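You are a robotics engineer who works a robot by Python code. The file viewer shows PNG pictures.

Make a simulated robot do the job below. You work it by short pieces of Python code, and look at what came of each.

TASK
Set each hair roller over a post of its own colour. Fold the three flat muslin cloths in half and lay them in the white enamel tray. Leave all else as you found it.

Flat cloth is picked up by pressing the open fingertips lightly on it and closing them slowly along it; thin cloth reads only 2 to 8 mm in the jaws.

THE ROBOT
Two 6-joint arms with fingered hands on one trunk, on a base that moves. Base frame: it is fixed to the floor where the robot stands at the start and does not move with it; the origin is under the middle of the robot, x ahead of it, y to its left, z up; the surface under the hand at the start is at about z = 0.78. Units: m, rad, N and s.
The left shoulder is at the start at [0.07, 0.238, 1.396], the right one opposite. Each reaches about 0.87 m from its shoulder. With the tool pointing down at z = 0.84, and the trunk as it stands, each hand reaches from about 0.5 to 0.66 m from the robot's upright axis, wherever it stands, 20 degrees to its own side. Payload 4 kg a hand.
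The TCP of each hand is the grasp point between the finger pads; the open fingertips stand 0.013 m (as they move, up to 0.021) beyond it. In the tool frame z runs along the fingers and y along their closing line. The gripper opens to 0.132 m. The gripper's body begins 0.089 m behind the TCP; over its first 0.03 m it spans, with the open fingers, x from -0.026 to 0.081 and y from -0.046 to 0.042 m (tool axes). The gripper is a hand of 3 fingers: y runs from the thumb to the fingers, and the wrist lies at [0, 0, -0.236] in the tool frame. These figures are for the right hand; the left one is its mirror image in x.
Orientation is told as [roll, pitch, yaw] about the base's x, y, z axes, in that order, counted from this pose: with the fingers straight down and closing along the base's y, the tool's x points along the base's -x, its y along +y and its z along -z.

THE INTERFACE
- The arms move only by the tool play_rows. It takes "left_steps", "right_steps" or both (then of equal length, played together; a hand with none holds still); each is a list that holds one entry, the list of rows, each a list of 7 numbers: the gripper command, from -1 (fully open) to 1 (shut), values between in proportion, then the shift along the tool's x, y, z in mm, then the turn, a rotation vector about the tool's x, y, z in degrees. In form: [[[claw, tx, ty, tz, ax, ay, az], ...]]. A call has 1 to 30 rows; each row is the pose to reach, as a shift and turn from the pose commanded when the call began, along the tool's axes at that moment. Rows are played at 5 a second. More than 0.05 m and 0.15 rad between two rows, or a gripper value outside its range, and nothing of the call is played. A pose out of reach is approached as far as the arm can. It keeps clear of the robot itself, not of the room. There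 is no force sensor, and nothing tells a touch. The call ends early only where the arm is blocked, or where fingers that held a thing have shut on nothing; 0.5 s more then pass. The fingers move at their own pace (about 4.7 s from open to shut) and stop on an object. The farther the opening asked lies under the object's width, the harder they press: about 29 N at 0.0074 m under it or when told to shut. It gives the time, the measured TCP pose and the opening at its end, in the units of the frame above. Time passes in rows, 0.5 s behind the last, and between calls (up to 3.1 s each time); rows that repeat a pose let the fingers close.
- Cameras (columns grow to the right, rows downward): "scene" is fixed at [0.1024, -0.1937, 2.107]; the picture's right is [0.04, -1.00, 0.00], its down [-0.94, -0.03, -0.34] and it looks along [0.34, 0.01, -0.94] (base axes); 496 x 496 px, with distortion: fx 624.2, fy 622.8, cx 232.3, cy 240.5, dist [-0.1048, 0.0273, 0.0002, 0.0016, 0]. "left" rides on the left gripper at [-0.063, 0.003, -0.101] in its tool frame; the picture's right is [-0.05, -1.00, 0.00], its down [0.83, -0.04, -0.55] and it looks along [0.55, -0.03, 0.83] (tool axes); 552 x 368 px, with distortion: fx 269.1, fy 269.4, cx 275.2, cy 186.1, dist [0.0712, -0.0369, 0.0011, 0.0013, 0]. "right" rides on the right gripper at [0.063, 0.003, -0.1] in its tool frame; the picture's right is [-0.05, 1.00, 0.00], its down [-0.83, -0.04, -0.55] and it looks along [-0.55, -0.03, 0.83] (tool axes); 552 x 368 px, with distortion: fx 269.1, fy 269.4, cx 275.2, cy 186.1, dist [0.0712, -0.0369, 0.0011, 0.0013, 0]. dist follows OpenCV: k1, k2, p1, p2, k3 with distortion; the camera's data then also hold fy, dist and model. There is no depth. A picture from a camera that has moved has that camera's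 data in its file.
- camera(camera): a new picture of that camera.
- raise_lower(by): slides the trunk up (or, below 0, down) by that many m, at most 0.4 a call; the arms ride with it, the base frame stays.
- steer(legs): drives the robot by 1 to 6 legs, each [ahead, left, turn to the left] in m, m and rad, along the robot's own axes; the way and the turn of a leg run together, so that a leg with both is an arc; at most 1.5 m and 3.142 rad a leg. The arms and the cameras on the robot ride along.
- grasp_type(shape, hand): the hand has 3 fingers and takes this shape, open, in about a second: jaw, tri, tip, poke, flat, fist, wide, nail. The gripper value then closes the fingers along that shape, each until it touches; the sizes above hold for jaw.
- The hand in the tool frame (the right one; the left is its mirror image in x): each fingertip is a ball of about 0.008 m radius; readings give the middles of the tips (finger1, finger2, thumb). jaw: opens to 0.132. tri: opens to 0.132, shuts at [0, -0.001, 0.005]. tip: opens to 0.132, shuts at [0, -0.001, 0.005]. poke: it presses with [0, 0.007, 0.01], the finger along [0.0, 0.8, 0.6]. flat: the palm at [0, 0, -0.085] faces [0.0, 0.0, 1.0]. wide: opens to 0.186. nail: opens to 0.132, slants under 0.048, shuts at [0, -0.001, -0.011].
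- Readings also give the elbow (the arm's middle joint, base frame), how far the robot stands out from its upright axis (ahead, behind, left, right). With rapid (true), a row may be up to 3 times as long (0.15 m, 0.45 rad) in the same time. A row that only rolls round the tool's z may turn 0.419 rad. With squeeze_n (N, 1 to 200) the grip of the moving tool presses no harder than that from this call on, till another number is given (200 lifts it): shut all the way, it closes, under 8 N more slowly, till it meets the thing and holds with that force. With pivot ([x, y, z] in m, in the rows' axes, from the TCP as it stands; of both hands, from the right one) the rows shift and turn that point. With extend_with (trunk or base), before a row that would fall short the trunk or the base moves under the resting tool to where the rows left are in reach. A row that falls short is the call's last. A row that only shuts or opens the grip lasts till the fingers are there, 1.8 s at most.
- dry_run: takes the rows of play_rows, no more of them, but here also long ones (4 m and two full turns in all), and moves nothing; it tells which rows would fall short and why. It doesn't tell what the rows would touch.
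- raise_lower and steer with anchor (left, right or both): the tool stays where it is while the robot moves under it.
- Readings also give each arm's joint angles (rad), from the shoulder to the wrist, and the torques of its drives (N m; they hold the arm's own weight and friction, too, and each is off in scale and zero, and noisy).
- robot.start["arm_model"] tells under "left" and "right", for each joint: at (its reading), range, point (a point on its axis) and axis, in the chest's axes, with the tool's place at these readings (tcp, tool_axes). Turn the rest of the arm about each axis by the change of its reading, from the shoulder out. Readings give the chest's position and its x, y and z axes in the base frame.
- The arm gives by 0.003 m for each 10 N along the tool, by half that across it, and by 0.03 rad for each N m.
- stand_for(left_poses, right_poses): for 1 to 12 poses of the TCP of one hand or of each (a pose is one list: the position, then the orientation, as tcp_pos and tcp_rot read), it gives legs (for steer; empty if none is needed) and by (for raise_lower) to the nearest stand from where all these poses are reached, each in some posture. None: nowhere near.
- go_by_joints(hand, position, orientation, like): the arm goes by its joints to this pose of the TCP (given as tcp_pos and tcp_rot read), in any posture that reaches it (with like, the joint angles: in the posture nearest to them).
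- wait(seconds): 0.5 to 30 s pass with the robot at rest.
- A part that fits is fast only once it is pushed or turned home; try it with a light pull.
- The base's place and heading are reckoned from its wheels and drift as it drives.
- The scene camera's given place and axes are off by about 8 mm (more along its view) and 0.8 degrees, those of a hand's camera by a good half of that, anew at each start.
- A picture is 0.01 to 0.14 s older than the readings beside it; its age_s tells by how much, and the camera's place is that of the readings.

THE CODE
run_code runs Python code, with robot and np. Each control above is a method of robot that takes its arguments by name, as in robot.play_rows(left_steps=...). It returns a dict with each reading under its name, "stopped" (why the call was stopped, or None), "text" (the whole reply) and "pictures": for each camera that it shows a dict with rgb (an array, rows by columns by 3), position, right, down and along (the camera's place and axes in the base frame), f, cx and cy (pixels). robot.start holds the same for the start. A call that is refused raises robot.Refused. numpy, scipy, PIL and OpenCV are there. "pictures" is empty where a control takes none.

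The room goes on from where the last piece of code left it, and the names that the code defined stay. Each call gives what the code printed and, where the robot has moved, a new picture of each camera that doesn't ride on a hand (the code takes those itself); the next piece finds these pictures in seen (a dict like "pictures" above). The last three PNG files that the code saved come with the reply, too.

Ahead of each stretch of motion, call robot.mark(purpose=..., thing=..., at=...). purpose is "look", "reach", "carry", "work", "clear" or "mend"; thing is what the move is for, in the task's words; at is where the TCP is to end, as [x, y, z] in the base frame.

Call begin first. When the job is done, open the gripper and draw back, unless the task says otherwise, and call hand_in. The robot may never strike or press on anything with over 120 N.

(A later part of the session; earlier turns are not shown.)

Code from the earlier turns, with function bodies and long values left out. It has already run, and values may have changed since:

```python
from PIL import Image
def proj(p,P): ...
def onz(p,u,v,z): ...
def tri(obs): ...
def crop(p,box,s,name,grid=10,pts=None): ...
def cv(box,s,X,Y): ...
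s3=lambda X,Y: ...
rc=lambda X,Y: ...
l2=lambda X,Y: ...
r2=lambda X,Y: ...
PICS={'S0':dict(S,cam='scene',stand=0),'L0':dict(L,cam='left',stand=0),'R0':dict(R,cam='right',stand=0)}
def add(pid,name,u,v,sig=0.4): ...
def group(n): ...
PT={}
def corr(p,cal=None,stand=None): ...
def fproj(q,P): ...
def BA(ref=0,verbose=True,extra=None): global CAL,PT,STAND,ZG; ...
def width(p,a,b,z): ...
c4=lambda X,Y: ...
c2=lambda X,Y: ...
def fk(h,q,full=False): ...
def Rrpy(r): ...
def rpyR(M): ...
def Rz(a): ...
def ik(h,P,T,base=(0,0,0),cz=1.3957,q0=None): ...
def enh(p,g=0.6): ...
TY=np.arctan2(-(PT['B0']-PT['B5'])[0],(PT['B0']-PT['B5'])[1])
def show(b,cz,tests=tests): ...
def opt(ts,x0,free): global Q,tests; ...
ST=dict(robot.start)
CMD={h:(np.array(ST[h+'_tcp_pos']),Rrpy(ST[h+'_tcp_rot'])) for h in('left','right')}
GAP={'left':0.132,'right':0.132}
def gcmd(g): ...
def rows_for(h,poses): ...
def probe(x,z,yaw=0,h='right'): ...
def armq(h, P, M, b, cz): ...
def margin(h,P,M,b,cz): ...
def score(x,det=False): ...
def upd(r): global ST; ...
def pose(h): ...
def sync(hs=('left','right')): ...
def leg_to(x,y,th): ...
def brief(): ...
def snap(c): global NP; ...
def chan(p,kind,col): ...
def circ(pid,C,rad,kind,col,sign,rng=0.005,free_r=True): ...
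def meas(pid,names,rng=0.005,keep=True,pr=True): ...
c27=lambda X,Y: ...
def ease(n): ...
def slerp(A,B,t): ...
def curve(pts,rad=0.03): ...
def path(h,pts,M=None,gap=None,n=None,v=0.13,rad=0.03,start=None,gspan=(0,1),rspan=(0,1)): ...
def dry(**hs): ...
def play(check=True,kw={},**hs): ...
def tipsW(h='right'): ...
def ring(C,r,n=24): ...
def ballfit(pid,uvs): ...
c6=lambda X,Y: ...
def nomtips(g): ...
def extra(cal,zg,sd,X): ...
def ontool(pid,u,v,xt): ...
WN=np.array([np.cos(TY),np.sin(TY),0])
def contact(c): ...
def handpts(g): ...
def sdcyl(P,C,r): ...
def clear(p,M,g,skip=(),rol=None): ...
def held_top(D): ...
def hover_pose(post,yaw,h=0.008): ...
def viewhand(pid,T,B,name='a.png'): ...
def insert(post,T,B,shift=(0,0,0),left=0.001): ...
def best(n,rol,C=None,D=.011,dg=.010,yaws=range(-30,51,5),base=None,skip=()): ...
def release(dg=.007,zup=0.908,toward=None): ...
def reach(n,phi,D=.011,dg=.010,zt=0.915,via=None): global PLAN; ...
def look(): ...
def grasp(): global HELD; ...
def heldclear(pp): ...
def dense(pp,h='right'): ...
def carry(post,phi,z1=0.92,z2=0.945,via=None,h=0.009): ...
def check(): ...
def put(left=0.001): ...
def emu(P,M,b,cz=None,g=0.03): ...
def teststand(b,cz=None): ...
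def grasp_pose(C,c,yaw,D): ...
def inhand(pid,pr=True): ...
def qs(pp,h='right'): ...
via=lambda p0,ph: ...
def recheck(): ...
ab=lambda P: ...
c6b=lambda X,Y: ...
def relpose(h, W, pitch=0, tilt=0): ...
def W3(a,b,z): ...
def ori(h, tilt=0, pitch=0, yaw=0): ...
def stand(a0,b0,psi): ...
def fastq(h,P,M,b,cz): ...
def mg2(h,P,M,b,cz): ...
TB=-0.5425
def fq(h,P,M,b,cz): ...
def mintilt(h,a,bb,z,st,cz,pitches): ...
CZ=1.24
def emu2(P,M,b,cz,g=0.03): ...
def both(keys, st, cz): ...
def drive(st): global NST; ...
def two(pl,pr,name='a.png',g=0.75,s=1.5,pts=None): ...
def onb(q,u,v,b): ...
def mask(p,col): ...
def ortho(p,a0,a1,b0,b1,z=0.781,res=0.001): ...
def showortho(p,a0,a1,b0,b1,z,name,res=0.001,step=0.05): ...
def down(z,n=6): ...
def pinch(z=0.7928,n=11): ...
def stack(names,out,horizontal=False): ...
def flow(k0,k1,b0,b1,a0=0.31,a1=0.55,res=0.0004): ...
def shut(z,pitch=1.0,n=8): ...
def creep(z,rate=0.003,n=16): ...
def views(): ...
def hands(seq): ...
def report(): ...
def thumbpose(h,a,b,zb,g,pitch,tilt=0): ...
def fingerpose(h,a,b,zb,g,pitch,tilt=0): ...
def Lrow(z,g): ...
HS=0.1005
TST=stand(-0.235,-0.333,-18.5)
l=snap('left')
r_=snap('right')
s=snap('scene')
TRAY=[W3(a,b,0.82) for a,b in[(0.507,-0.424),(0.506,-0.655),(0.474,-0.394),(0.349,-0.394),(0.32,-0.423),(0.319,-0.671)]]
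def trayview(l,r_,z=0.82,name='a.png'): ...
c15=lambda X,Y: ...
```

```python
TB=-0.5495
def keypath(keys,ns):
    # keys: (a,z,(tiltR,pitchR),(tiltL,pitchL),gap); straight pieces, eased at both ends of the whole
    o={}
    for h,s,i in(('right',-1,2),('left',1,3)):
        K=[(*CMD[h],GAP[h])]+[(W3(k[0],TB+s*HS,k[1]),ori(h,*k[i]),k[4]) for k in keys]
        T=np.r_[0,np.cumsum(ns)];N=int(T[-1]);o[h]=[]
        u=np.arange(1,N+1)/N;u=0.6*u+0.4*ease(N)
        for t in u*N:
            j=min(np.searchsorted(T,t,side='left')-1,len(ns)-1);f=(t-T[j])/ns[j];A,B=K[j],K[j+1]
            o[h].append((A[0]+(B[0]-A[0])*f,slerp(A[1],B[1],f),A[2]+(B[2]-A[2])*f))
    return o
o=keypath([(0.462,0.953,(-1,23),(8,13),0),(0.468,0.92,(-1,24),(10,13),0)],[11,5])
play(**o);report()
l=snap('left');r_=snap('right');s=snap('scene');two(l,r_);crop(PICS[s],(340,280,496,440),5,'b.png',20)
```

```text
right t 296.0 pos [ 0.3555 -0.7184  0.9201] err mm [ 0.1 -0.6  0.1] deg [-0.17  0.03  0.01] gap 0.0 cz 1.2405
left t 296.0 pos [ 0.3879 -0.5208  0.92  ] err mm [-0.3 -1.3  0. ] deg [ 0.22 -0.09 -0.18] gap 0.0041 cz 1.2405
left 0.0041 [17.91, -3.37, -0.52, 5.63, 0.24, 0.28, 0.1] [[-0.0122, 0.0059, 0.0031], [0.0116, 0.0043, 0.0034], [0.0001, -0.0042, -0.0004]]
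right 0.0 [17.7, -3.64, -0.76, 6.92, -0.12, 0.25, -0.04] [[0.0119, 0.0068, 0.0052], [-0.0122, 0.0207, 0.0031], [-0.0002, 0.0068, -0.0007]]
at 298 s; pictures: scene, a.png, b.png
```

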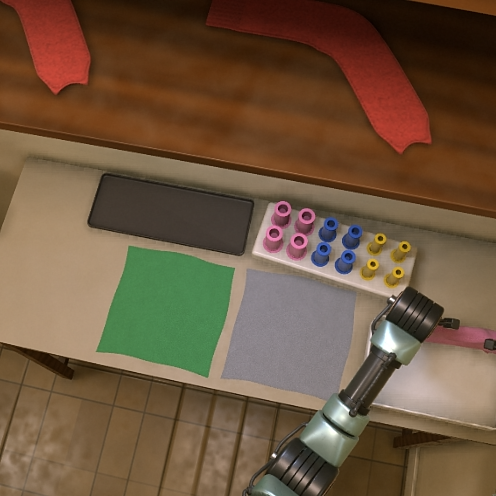

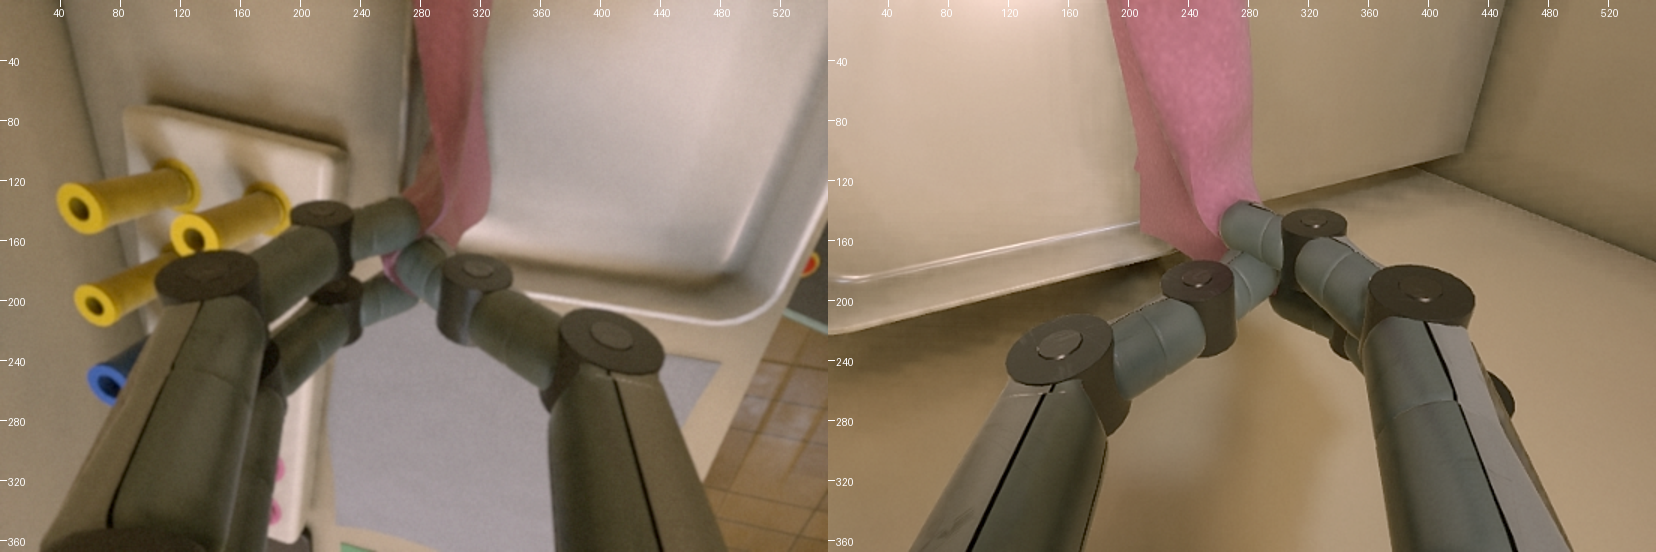

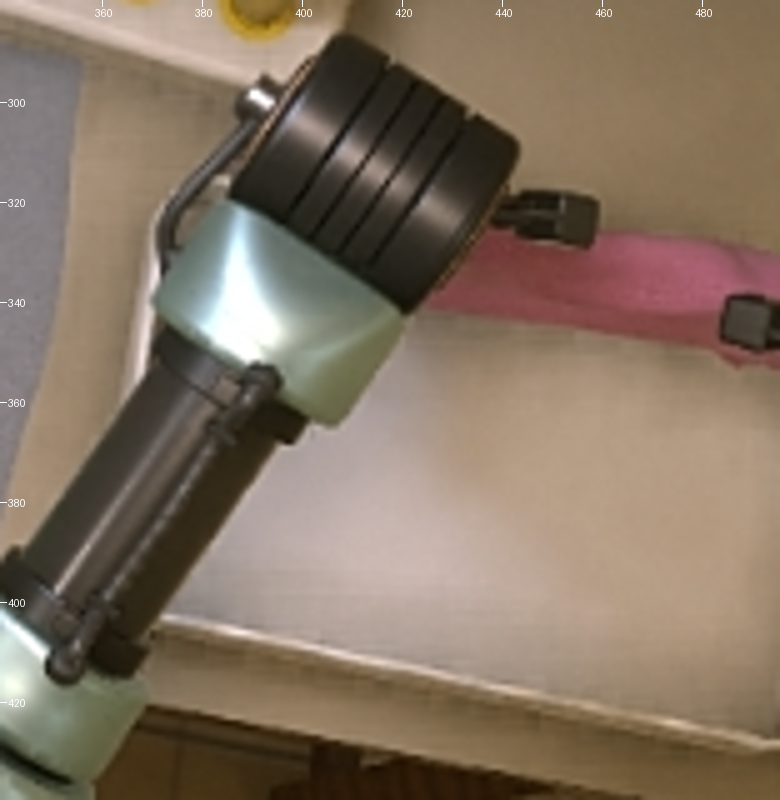

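```python
X,e=tri([(corr(PICS[s]),486.8,352.5),(corr(PICS[r_]),204.3,110)]);print(ab(X),e)
crop(enh(PICS[r_],0.7),(170,0,310,200),5,'_0.png',20);crop(enh(PICS[l],0.8),(230,0,370,200),5,'_1.png',20);stack(['_0.png','_1.png'],'a.png',True)
for z in(.785,.80,.82): print(ab(onz(corr(PICS[r_]),204.3,110,z)),ab(onz(corr(PICS[r_]),208,155,z)))
```

```text
[ 0.456  -0.6241  0.8793] [array([2. , 0.7]), array([-0.3, -8.9])]
[ 0.4696 -0.6596  0.785 ] [ 0.4648 -0.7005  0.785 ]
[ 0.4673 -0.6546  0.8   ] [ 0.4629 -0.6928  0.8   ]
[ 0.4643 -0.648   0.82  ] [ 0.4603 -0.6825  0.82  ]
at 298 s; pictures: a.png
```

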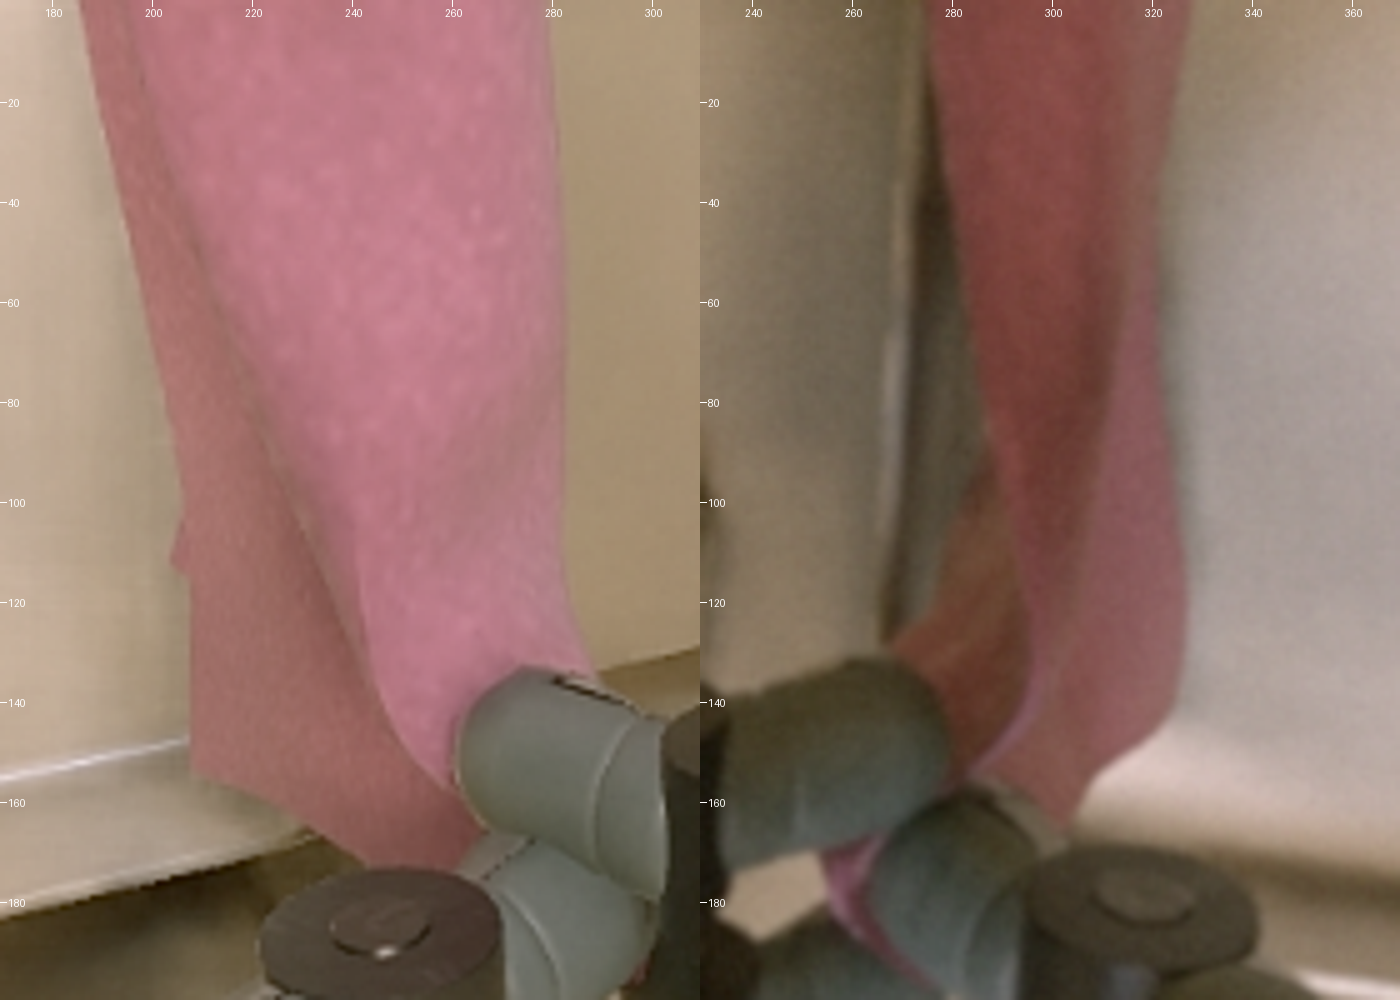

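```python
o=keypath([(0.452,0.910,(-1,23),(11,12),0),(0.405,0.858,(-1,17),(14,8),0),(0.368,0.818,(-1,11),(17,4),0),(0.360,0.804,(-1,9),(18,2),0)],[4,7,6,4])
play(**o);report()
l=snap('left');r_=snap('right');s=snap('scene');two(l,r_);crop(PICS[s],(340,280,496,440),5,'b.png',20)
```

```text
right t 302.0 pos [ 0.2483 -0.7004  0.8042] err mm [-0.5 -0.3  0.2] deg [-0.12 -0.09 -0.01] gap 0.0 cz 1.2406
left t 302.0 pos [ 0.2812 -0.503   0.8038] err mm [-0.5 -1.2 -0.2] deg [ 0.1  -0.09 -0.01] gap 0.0041 cz 1.2406
left 0.0041 [13.55, -3.59, -0.25, 5.52, 0.43, 0.15, 0.14] [[-0.0122, 0.0059, 0.0031], [0.0116, 0.0043, 0.0034], [0.0001, -0.0042, -0.0004]]
right 0.0 [15.27, -3.54, -0.82, 6.62, -0.08, -0.03, -0.07] [[0.0119, 0.0068, 0.0052], [-0.0122, 0.0207, 0.0031], [-0.0002, 0.0068, -0.0007]]
at 302 s; pictures: scene, a.png, b.png
```

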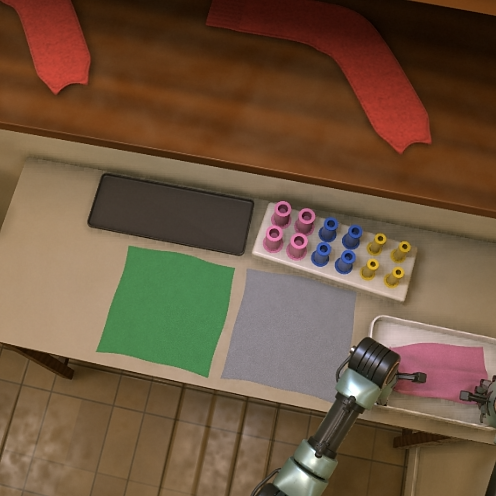

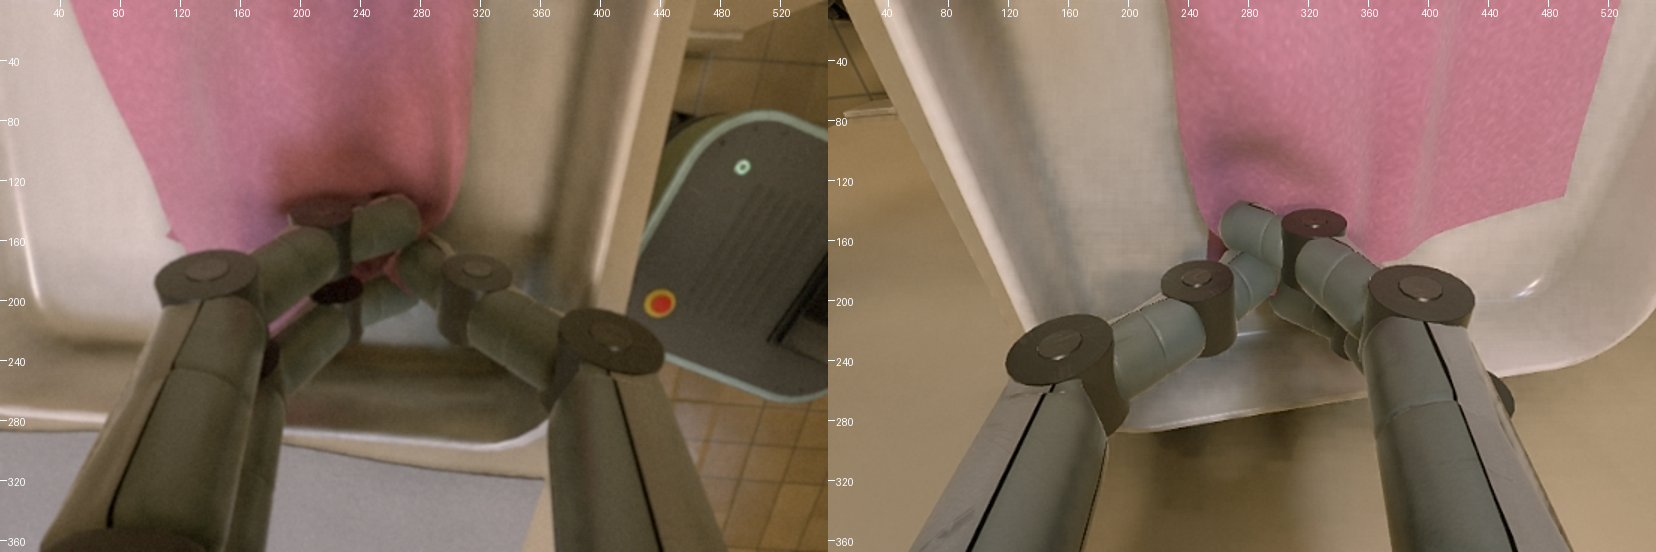

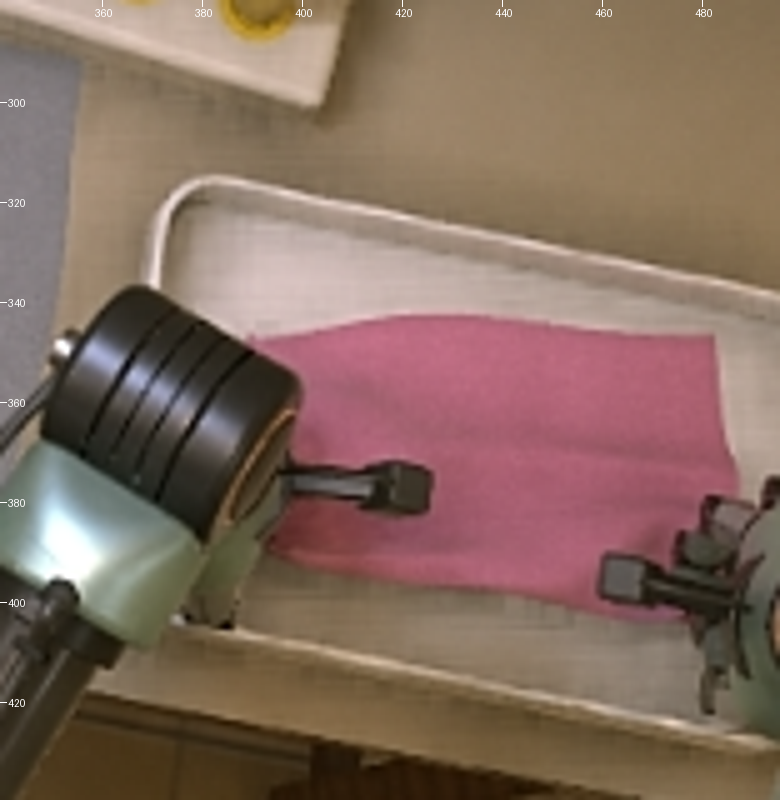

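```python
def hoverrel(h,z=0.875,x=0.632):
    bx,by,th=ST['robot x, y, heading'];s=-1 if h=='right' else 1
    return Rz(th)@np.array([x,s*0.1,0])+[bx,by,z],Rz(th-TY)@ori(h,2,0)
def letgo(go=0.06):
    o={}
    for h in CMD:
        p,M=CMD[h];P,Mh=hoverrel(h)
        o[h]=[(p+[0,0,.001],M,0.008),(p+[0,0,.002],M,0.014),(p+[0,0,.004],M,0.02),(p+[0,0,.008],M,0.022)]
        o[h]+=path(h,[p+[0,0,0.04]+WN*0.004,P],Mh,go,n=10,start=o[h][-1],rad=0.025,gspan=(0.3,1),rspan=(0.3,1))
    robot.mark(purpose='clear',thing=THING,at=o['right'][-1][0].tolist())
    play(**o)
THING='pink muslin cloth'
letgo()
def traylook():
    global l,r_,s
    l=snap('left');r_=snap('right');s=snap('scene');two(l,r_)
    showortho(corr(PICS[l]),0.29,0.52,-0.58,-0.38,0.787,'_0.png',0.0004,0.02);showortho(corr(PICS[r_]),0.29,0.52,-0.72,-0.52,0.787,'_1.png',0.0004,0.02);stack(['_0.png','_1.png'],'b.png',True)
traylook()
```

```text
left t 305.4 pos [ 0.3241 -0.495   0.8747] err mm [-0.3 -0.6 -0.3] deg [ 0.2  -0.1  -0.07] gap 0.0589 cz 1.2405
right t 305.4 pos [ 0.2341 -0.6737  0.875 ] err mm [-0.5 -0.6  0. ] deg [ 0.11 -0.05 -0.01] gap 0.0585 cz 1.2405
at 305 s; pictures: scene, a.png, b.png
```

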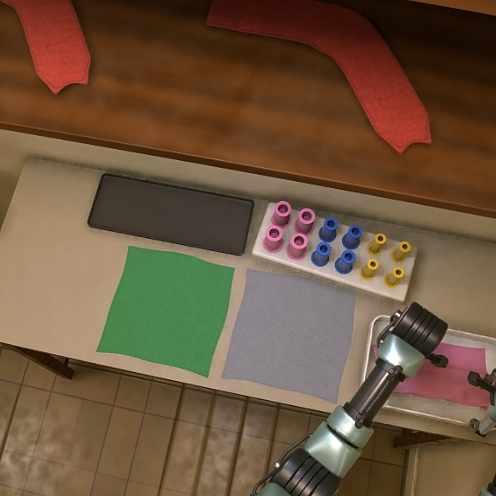

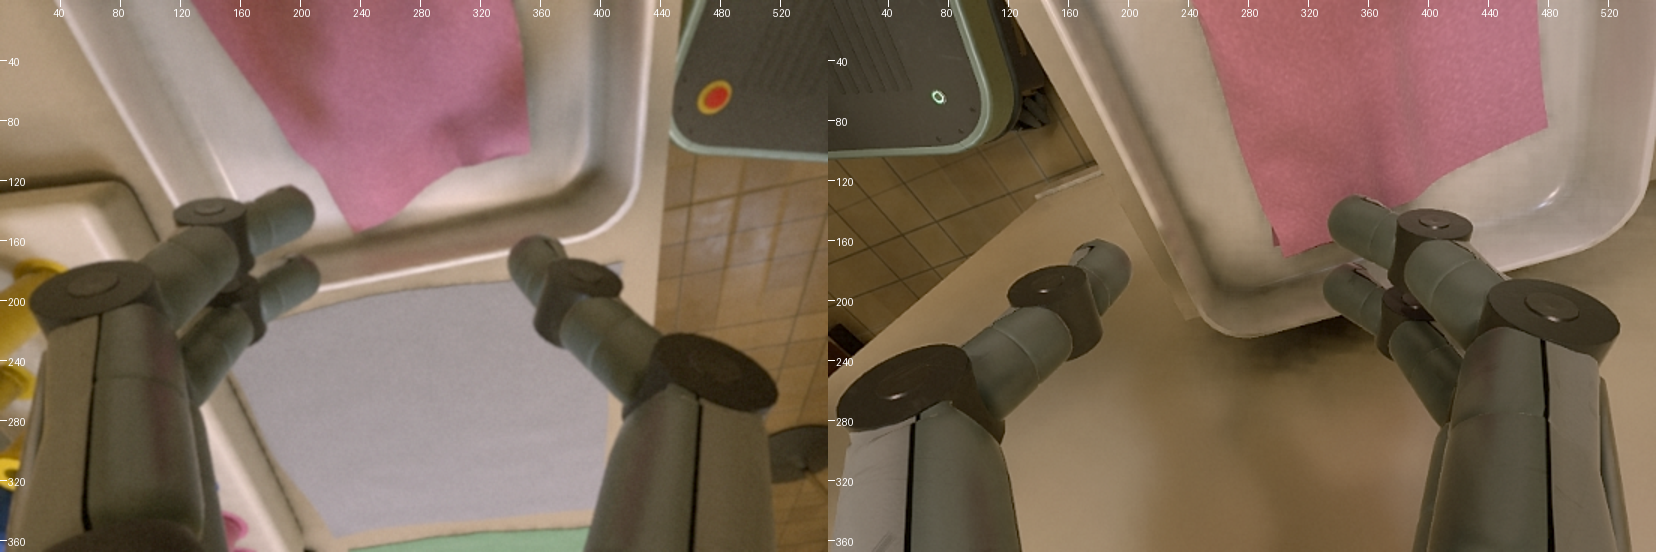

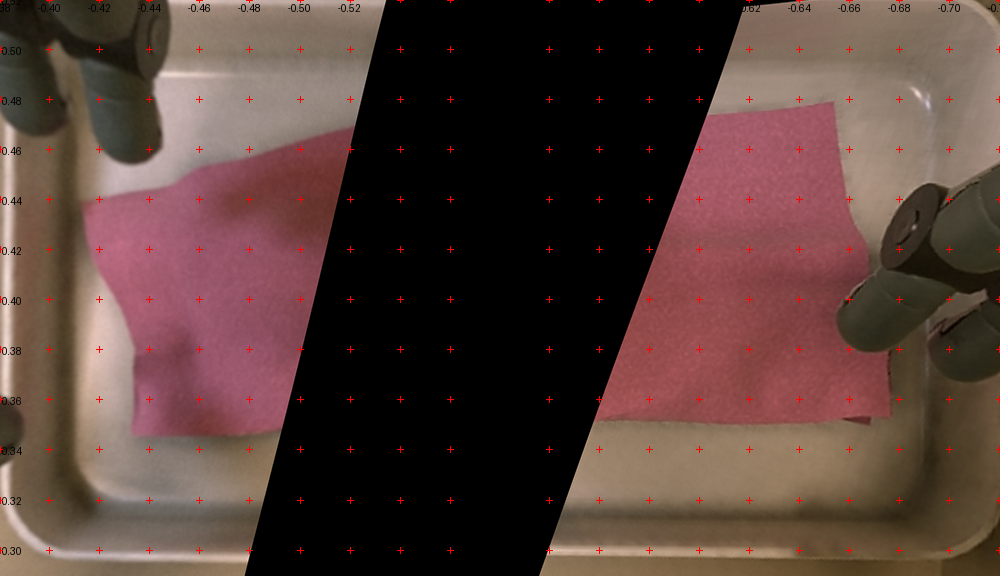

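```python
ks=list(PICS);Rs=[k for k in ks if k[0]=='R'][-2:];Ls=[k for k in ks if k[0]=='L'][-2:]
def contrast(p,box):
    q=dict(p);I=p['rgb'].astype(float);sub=I[box[1]:box[3],box[0]:box[2]]
    lo,hi=np.percentile(sub,1),np.percentile(sub,99);q['rgb']=np.clip((I-lo)/(hi-lo)*255,0,255).astype(np.uint8);return q
bx=(230,0,500,200)
crop(contrast(PICS[Rs[1]],bx),bx,4,'_0.png',20);bx=(220,20,530,200);crop(contrast(PICS[Rs[0]],bx),bx,3.5,'_1.png',20);stack(['_0.png','_1.png'],'a.png')
bx=(120,0,390,180);crop(contrast(PICS[Ls[1]],bx),bx,4,'_0.png',20);bx=(40,20,340,220);crop(contrast(PICS[Ls[0]],bx),bx,3.6,'_1.png',20);stack(['_0.png','_1.png'],'b.png')
```

```text
at 305 s; pictures: a.png, b.png
```

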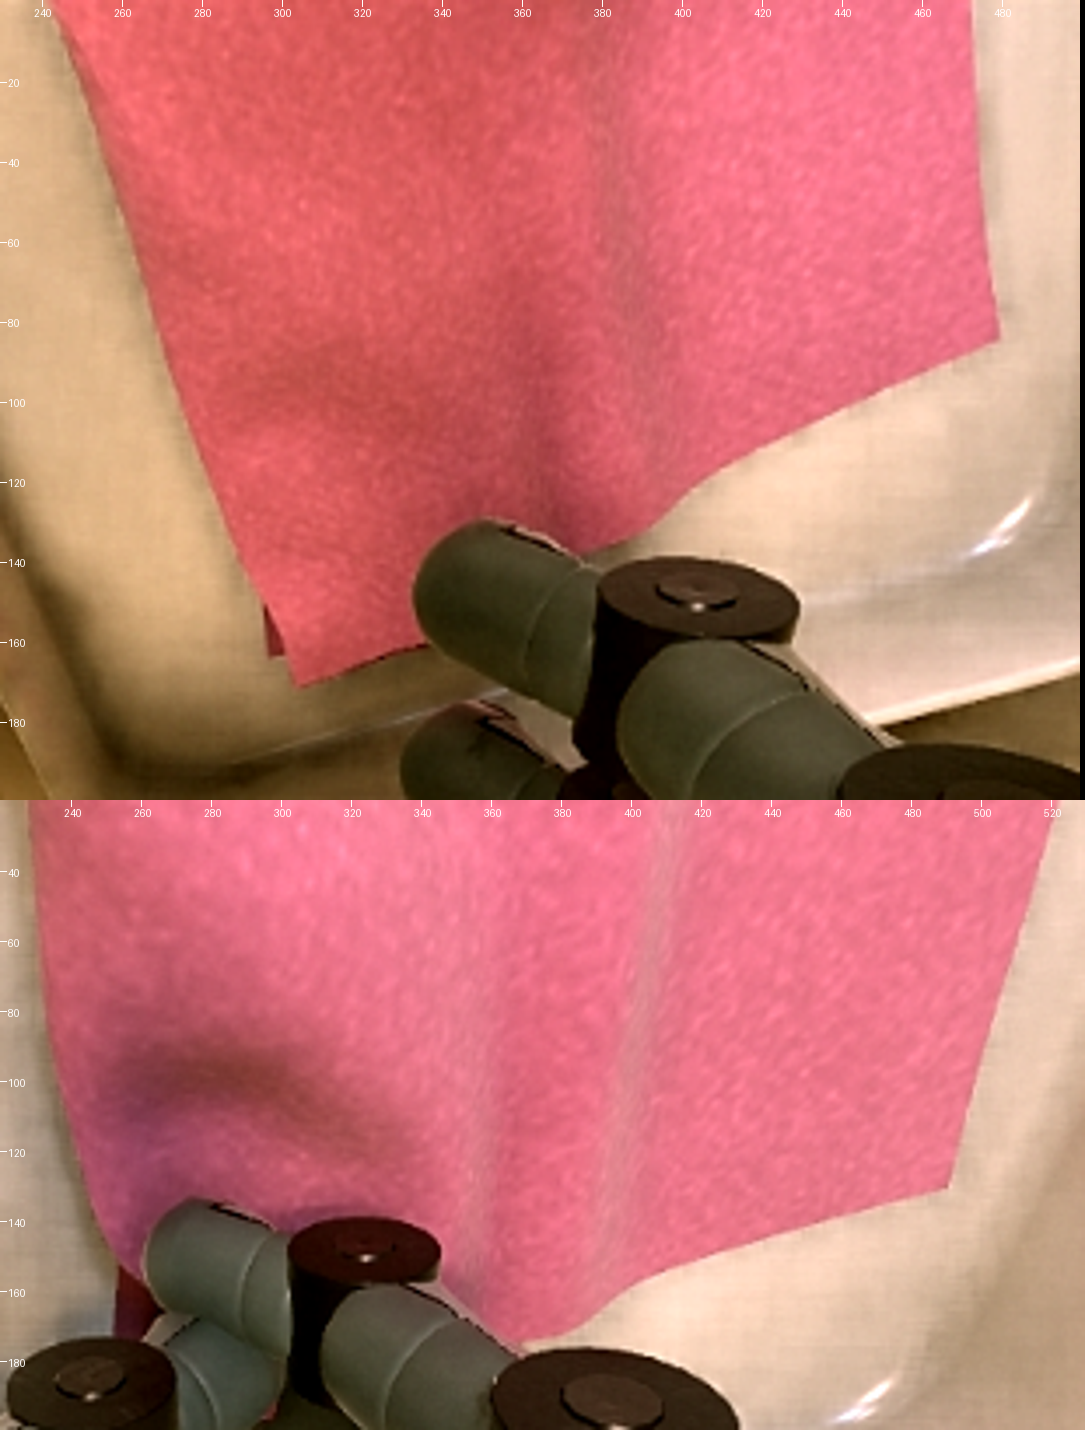

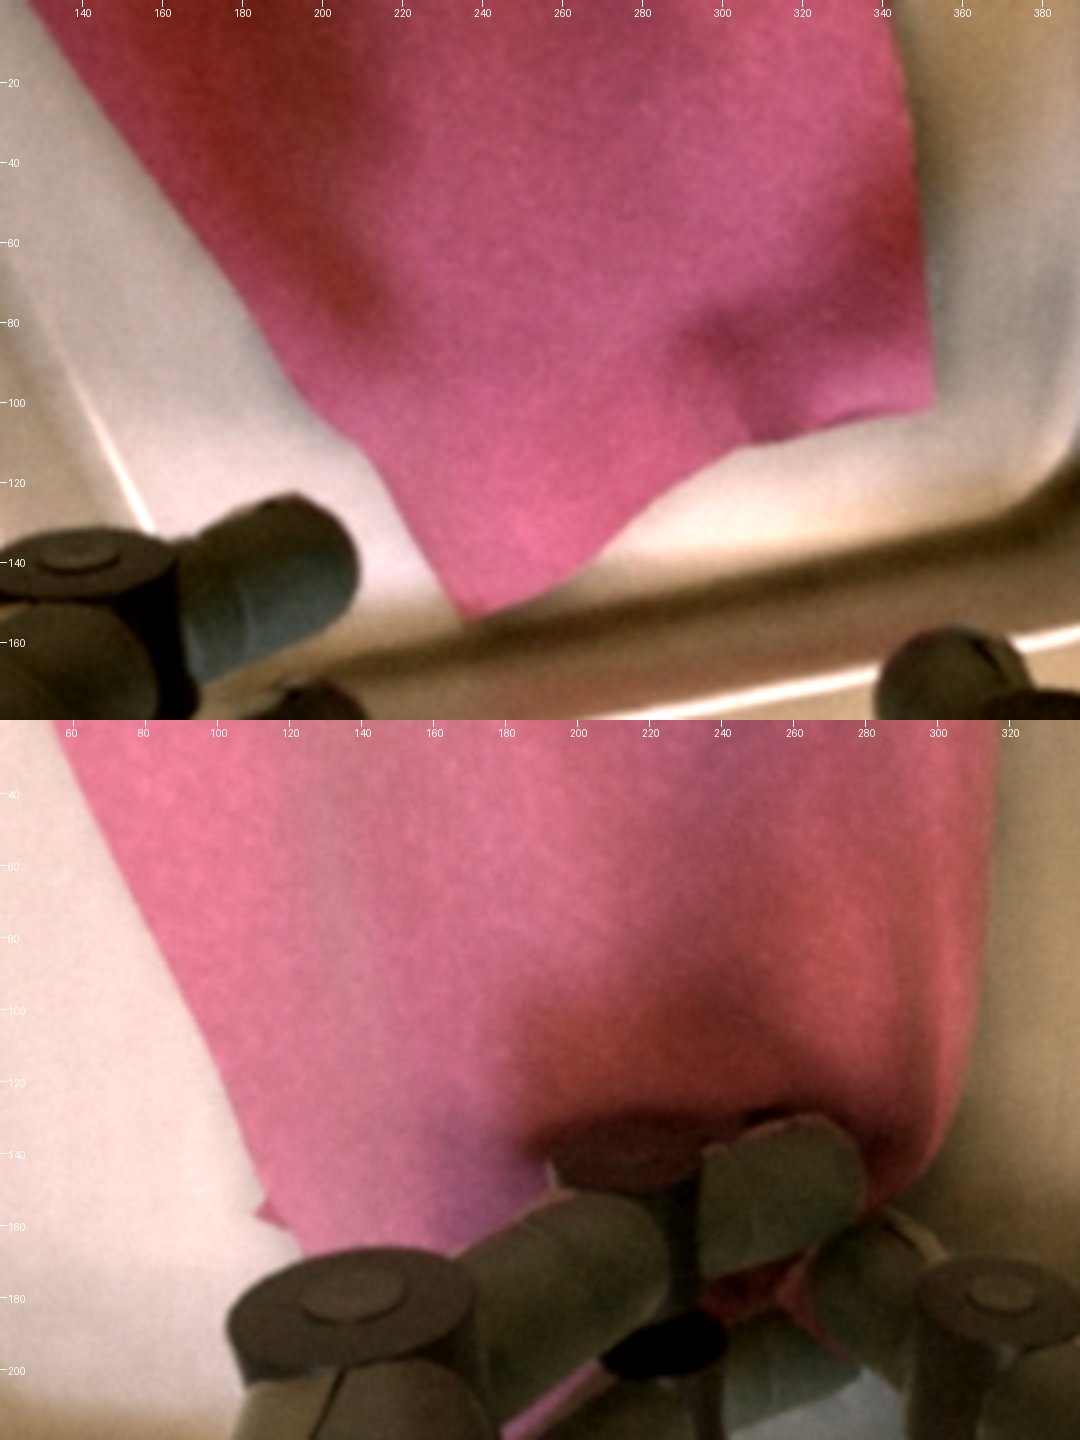

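```python
R0_,R1_=corr(PICS[Rs[0]]),corr(PICS[Rs[1]]);L0_,L1_=corr(PICS[Ls[0]]),corr(PICS[Ls[1]])
X,e=tri([(R0_,*cv((220,20),3.5,948,1188-800)),(R1_,*cv((230,0),4,999,338))]);print('top right corner',ab(X),e)
X,e=tri([(R0_,*cv((220,20),3.5,535,1342-800)),(R1_,*cv((230,0),4,600,556))]);print('ridge end',ab(X),e)
bx=(360,310,496,430);crop(contrast(PICS[s],bx),bx,8,'a.png',10)
for nm,q,uv in [('fold right',R1_,cv((230,0),4,300,687)),('dark tip',R1_,cv((230,0),4,269,657)),('fold left',L1_,cv((120,0),4,935,407)),('top left',L1_,cv((120,0),4,470,622))]:
    print(nm,[ab(onz(q,*uv,z)).round(3) for z in(.785,.795,.805)])
```

```text
top right corner [ 0.4771 -0.6489  0.7911] [array([-1.6,  4.5]), array([ 0.3, -3.7])]
ridge end [ 0.4108 -0.6583  0.8024] [array([-2.3,  4.9]), array([ 0.9, -3.8])]
fold right [array([ 0.354, -0.677,  0.785]), array([ 0.354, -0.672,  0.795]), array([ 0.355, -0.666,  0.805])]
dark tip [array([ 0.35 , -0.669,  0.785]), array([ 0.351, -0.664,  0.795]), array([ 0.352, -0.658,  0.805])]
fold left [array([ 0.345, -0.432,  0.785]), array([ 0.347, -0.435,  0.795]), array([ 0.35 , -0.438,  0.805])]
top left [array([ 0.439, -0.412,  0.785]), array([ 0.436, -0.416,  0.795]), array([ 0.433, -0.42 ,  0.805])]
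at 305 s; pictures: a.png
```

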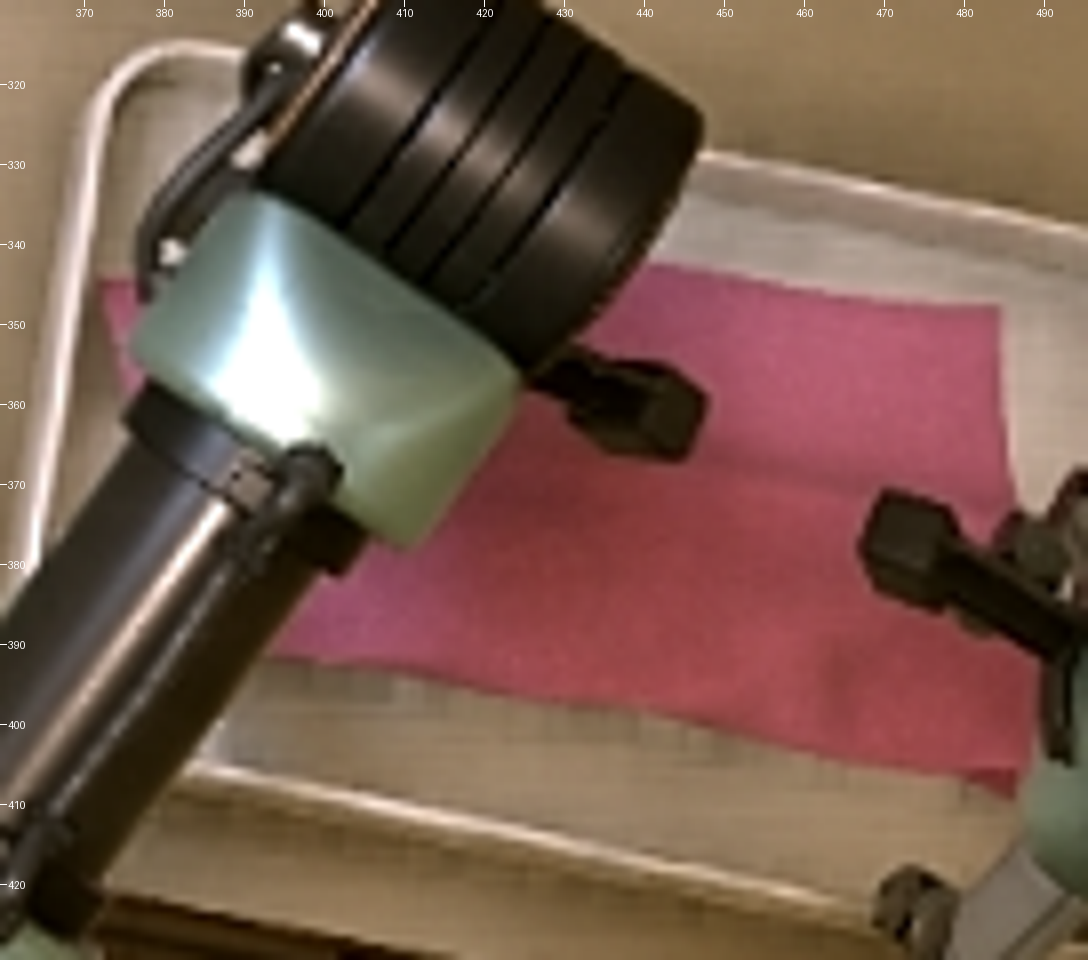

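```python
brief()
```

```text
left [ 0.3241 -0.495   0.8747] [   0.    -1.8 -116.8] gap 0.0589 q [0.829, -0.255, 0.0, 1.014, -0.147, -1.847, 0.15]
right [ 0.2341 -0.6737  0.875 ] [   0.     2.1 -116.7] gap 0.0585 q [0.834, -0.255, 0.0, 1.005, -0.14, -1.843, 0.148]
t 305.4 base [-0.2851, -0.2998, -0.466] chest [-0.28, -0.3019, 1.2405] stopped None
at 305 s; pictures: none, as the robot has not moved
```

```python
traylook()
print(l,r_,s)
Image.fromarray(PICS[s]['rgb']).resize((992,992),Image.LANCZOS).save('c.png')
```

```text
L118 R119 S120
at 305 s; pictures: a.png, b.png, c.png
```

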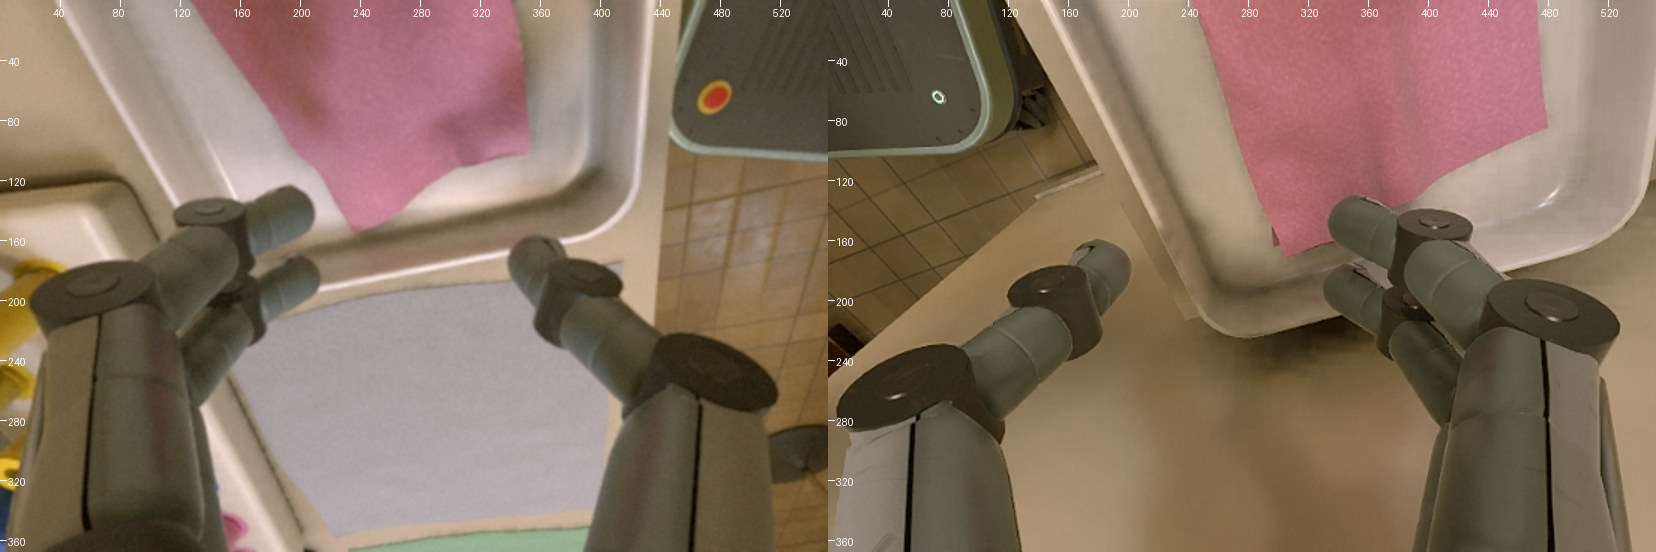

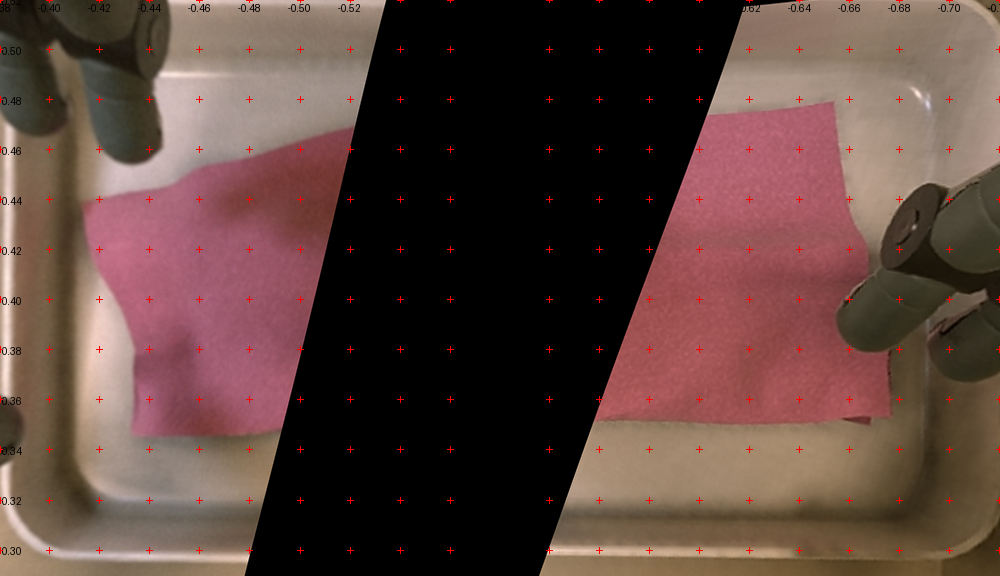

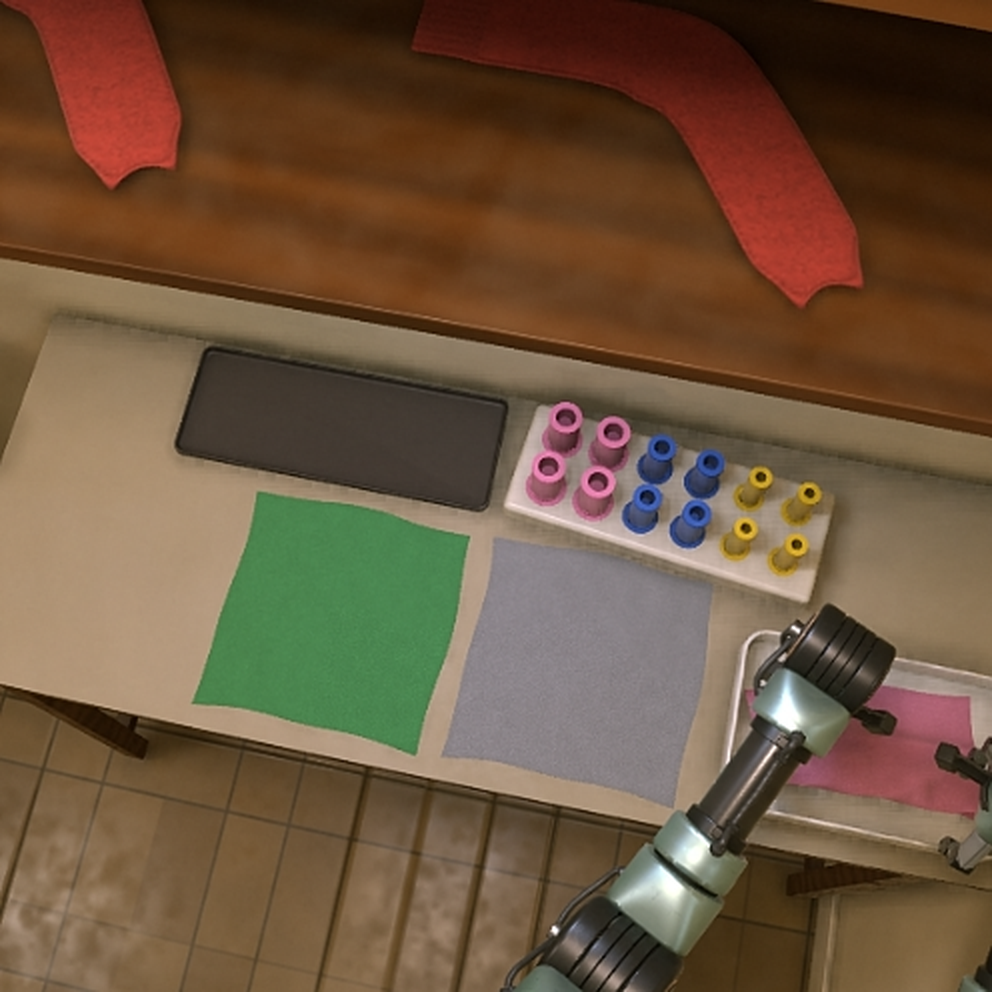

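```python
import cv2
from PIL import ImageDraw
def toolplane(pid,x0,name,res=0.0002):
    p=corr(PICS[pid]);P,M=PICS[pid]['tcp']
    ys=np.arange(-0.09,0.09,res);zs=np.arange(-0.10,0.025,res)
    Y,Z=np.meshgrid(ys,zs)
    pts=P+np.stack([np.full(Y.size,x0),Y.ravel(),Z.ravel()],1)@M.T
    uv=np.array(proj(p,pts)).reshape(Y.shape+(2,)).astype(np.float32)
    im=Image.fromarray(cv2.remap(p['rgb'],uv[...,0],uv[...,1],cv2.INTER_CUBIC));d=ImageDraw.Draw(im)
    for y in np.arange(-0.08,0.081,0.01):
        d.text(((y+0.09)/res-10,2),'%.0f'%(y*1000),fill='yellow')
        for z in np.arange(-0.09,0.021,0.01):
            X,Yy=(y+0.09)/res,(z+0.10)/res;d.line([X-3,Yy,X+3,Yy],fill='red');d.line([X,Yy-3,X,Yy+3],fill='red')
    for z in np.arange(-0.09,0.021,0.01): d.text((2,(z+0.10)/res-5),'%.0f'%(z*1000),fill='yellow')
    im.save(name)
toolplane('R119',0.012,'_0.png');toolplane('R119',0.0,'_1.png');stack(['_0.png','_1.png'],'a.png',True)
print(PICS['R119']['tips'])
print([(k,round(v['gap'],3)) for k,v in PICS.items() if k[0]=='R' and 'gap' in v][-25:])
```

```text
[[ 0.0119  0.0378  0.0056]
 [-0.0119  0.0369  0.0054]
 [ 0.0003 -0.0379  0.0042]]
[('R51', 0.034), ('R53', 0.054), ('R55', 0.055), ('R57', 0.051), ('R59', 0.047), ('R62', 0.047), ('R65', 0.049), ('R68', 0.0), ('R71', 0.124), ('R74', 0.067), ('R77', 0.132), ('R80', 0.132), ('R83', 0.131), ('R86', 0.131), ('R89', 0.008), ('R92', 0.008), ('R95', 0.008), ('R98', 0.0), ('R101', 0.0), ('R104', 0.0), ('R107', 0.0), ('R110', 0.0), ('R113', 0.0), ('R116', 0.059), ('R119', 0.059)]
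at 305 s; pictures: a.png
```

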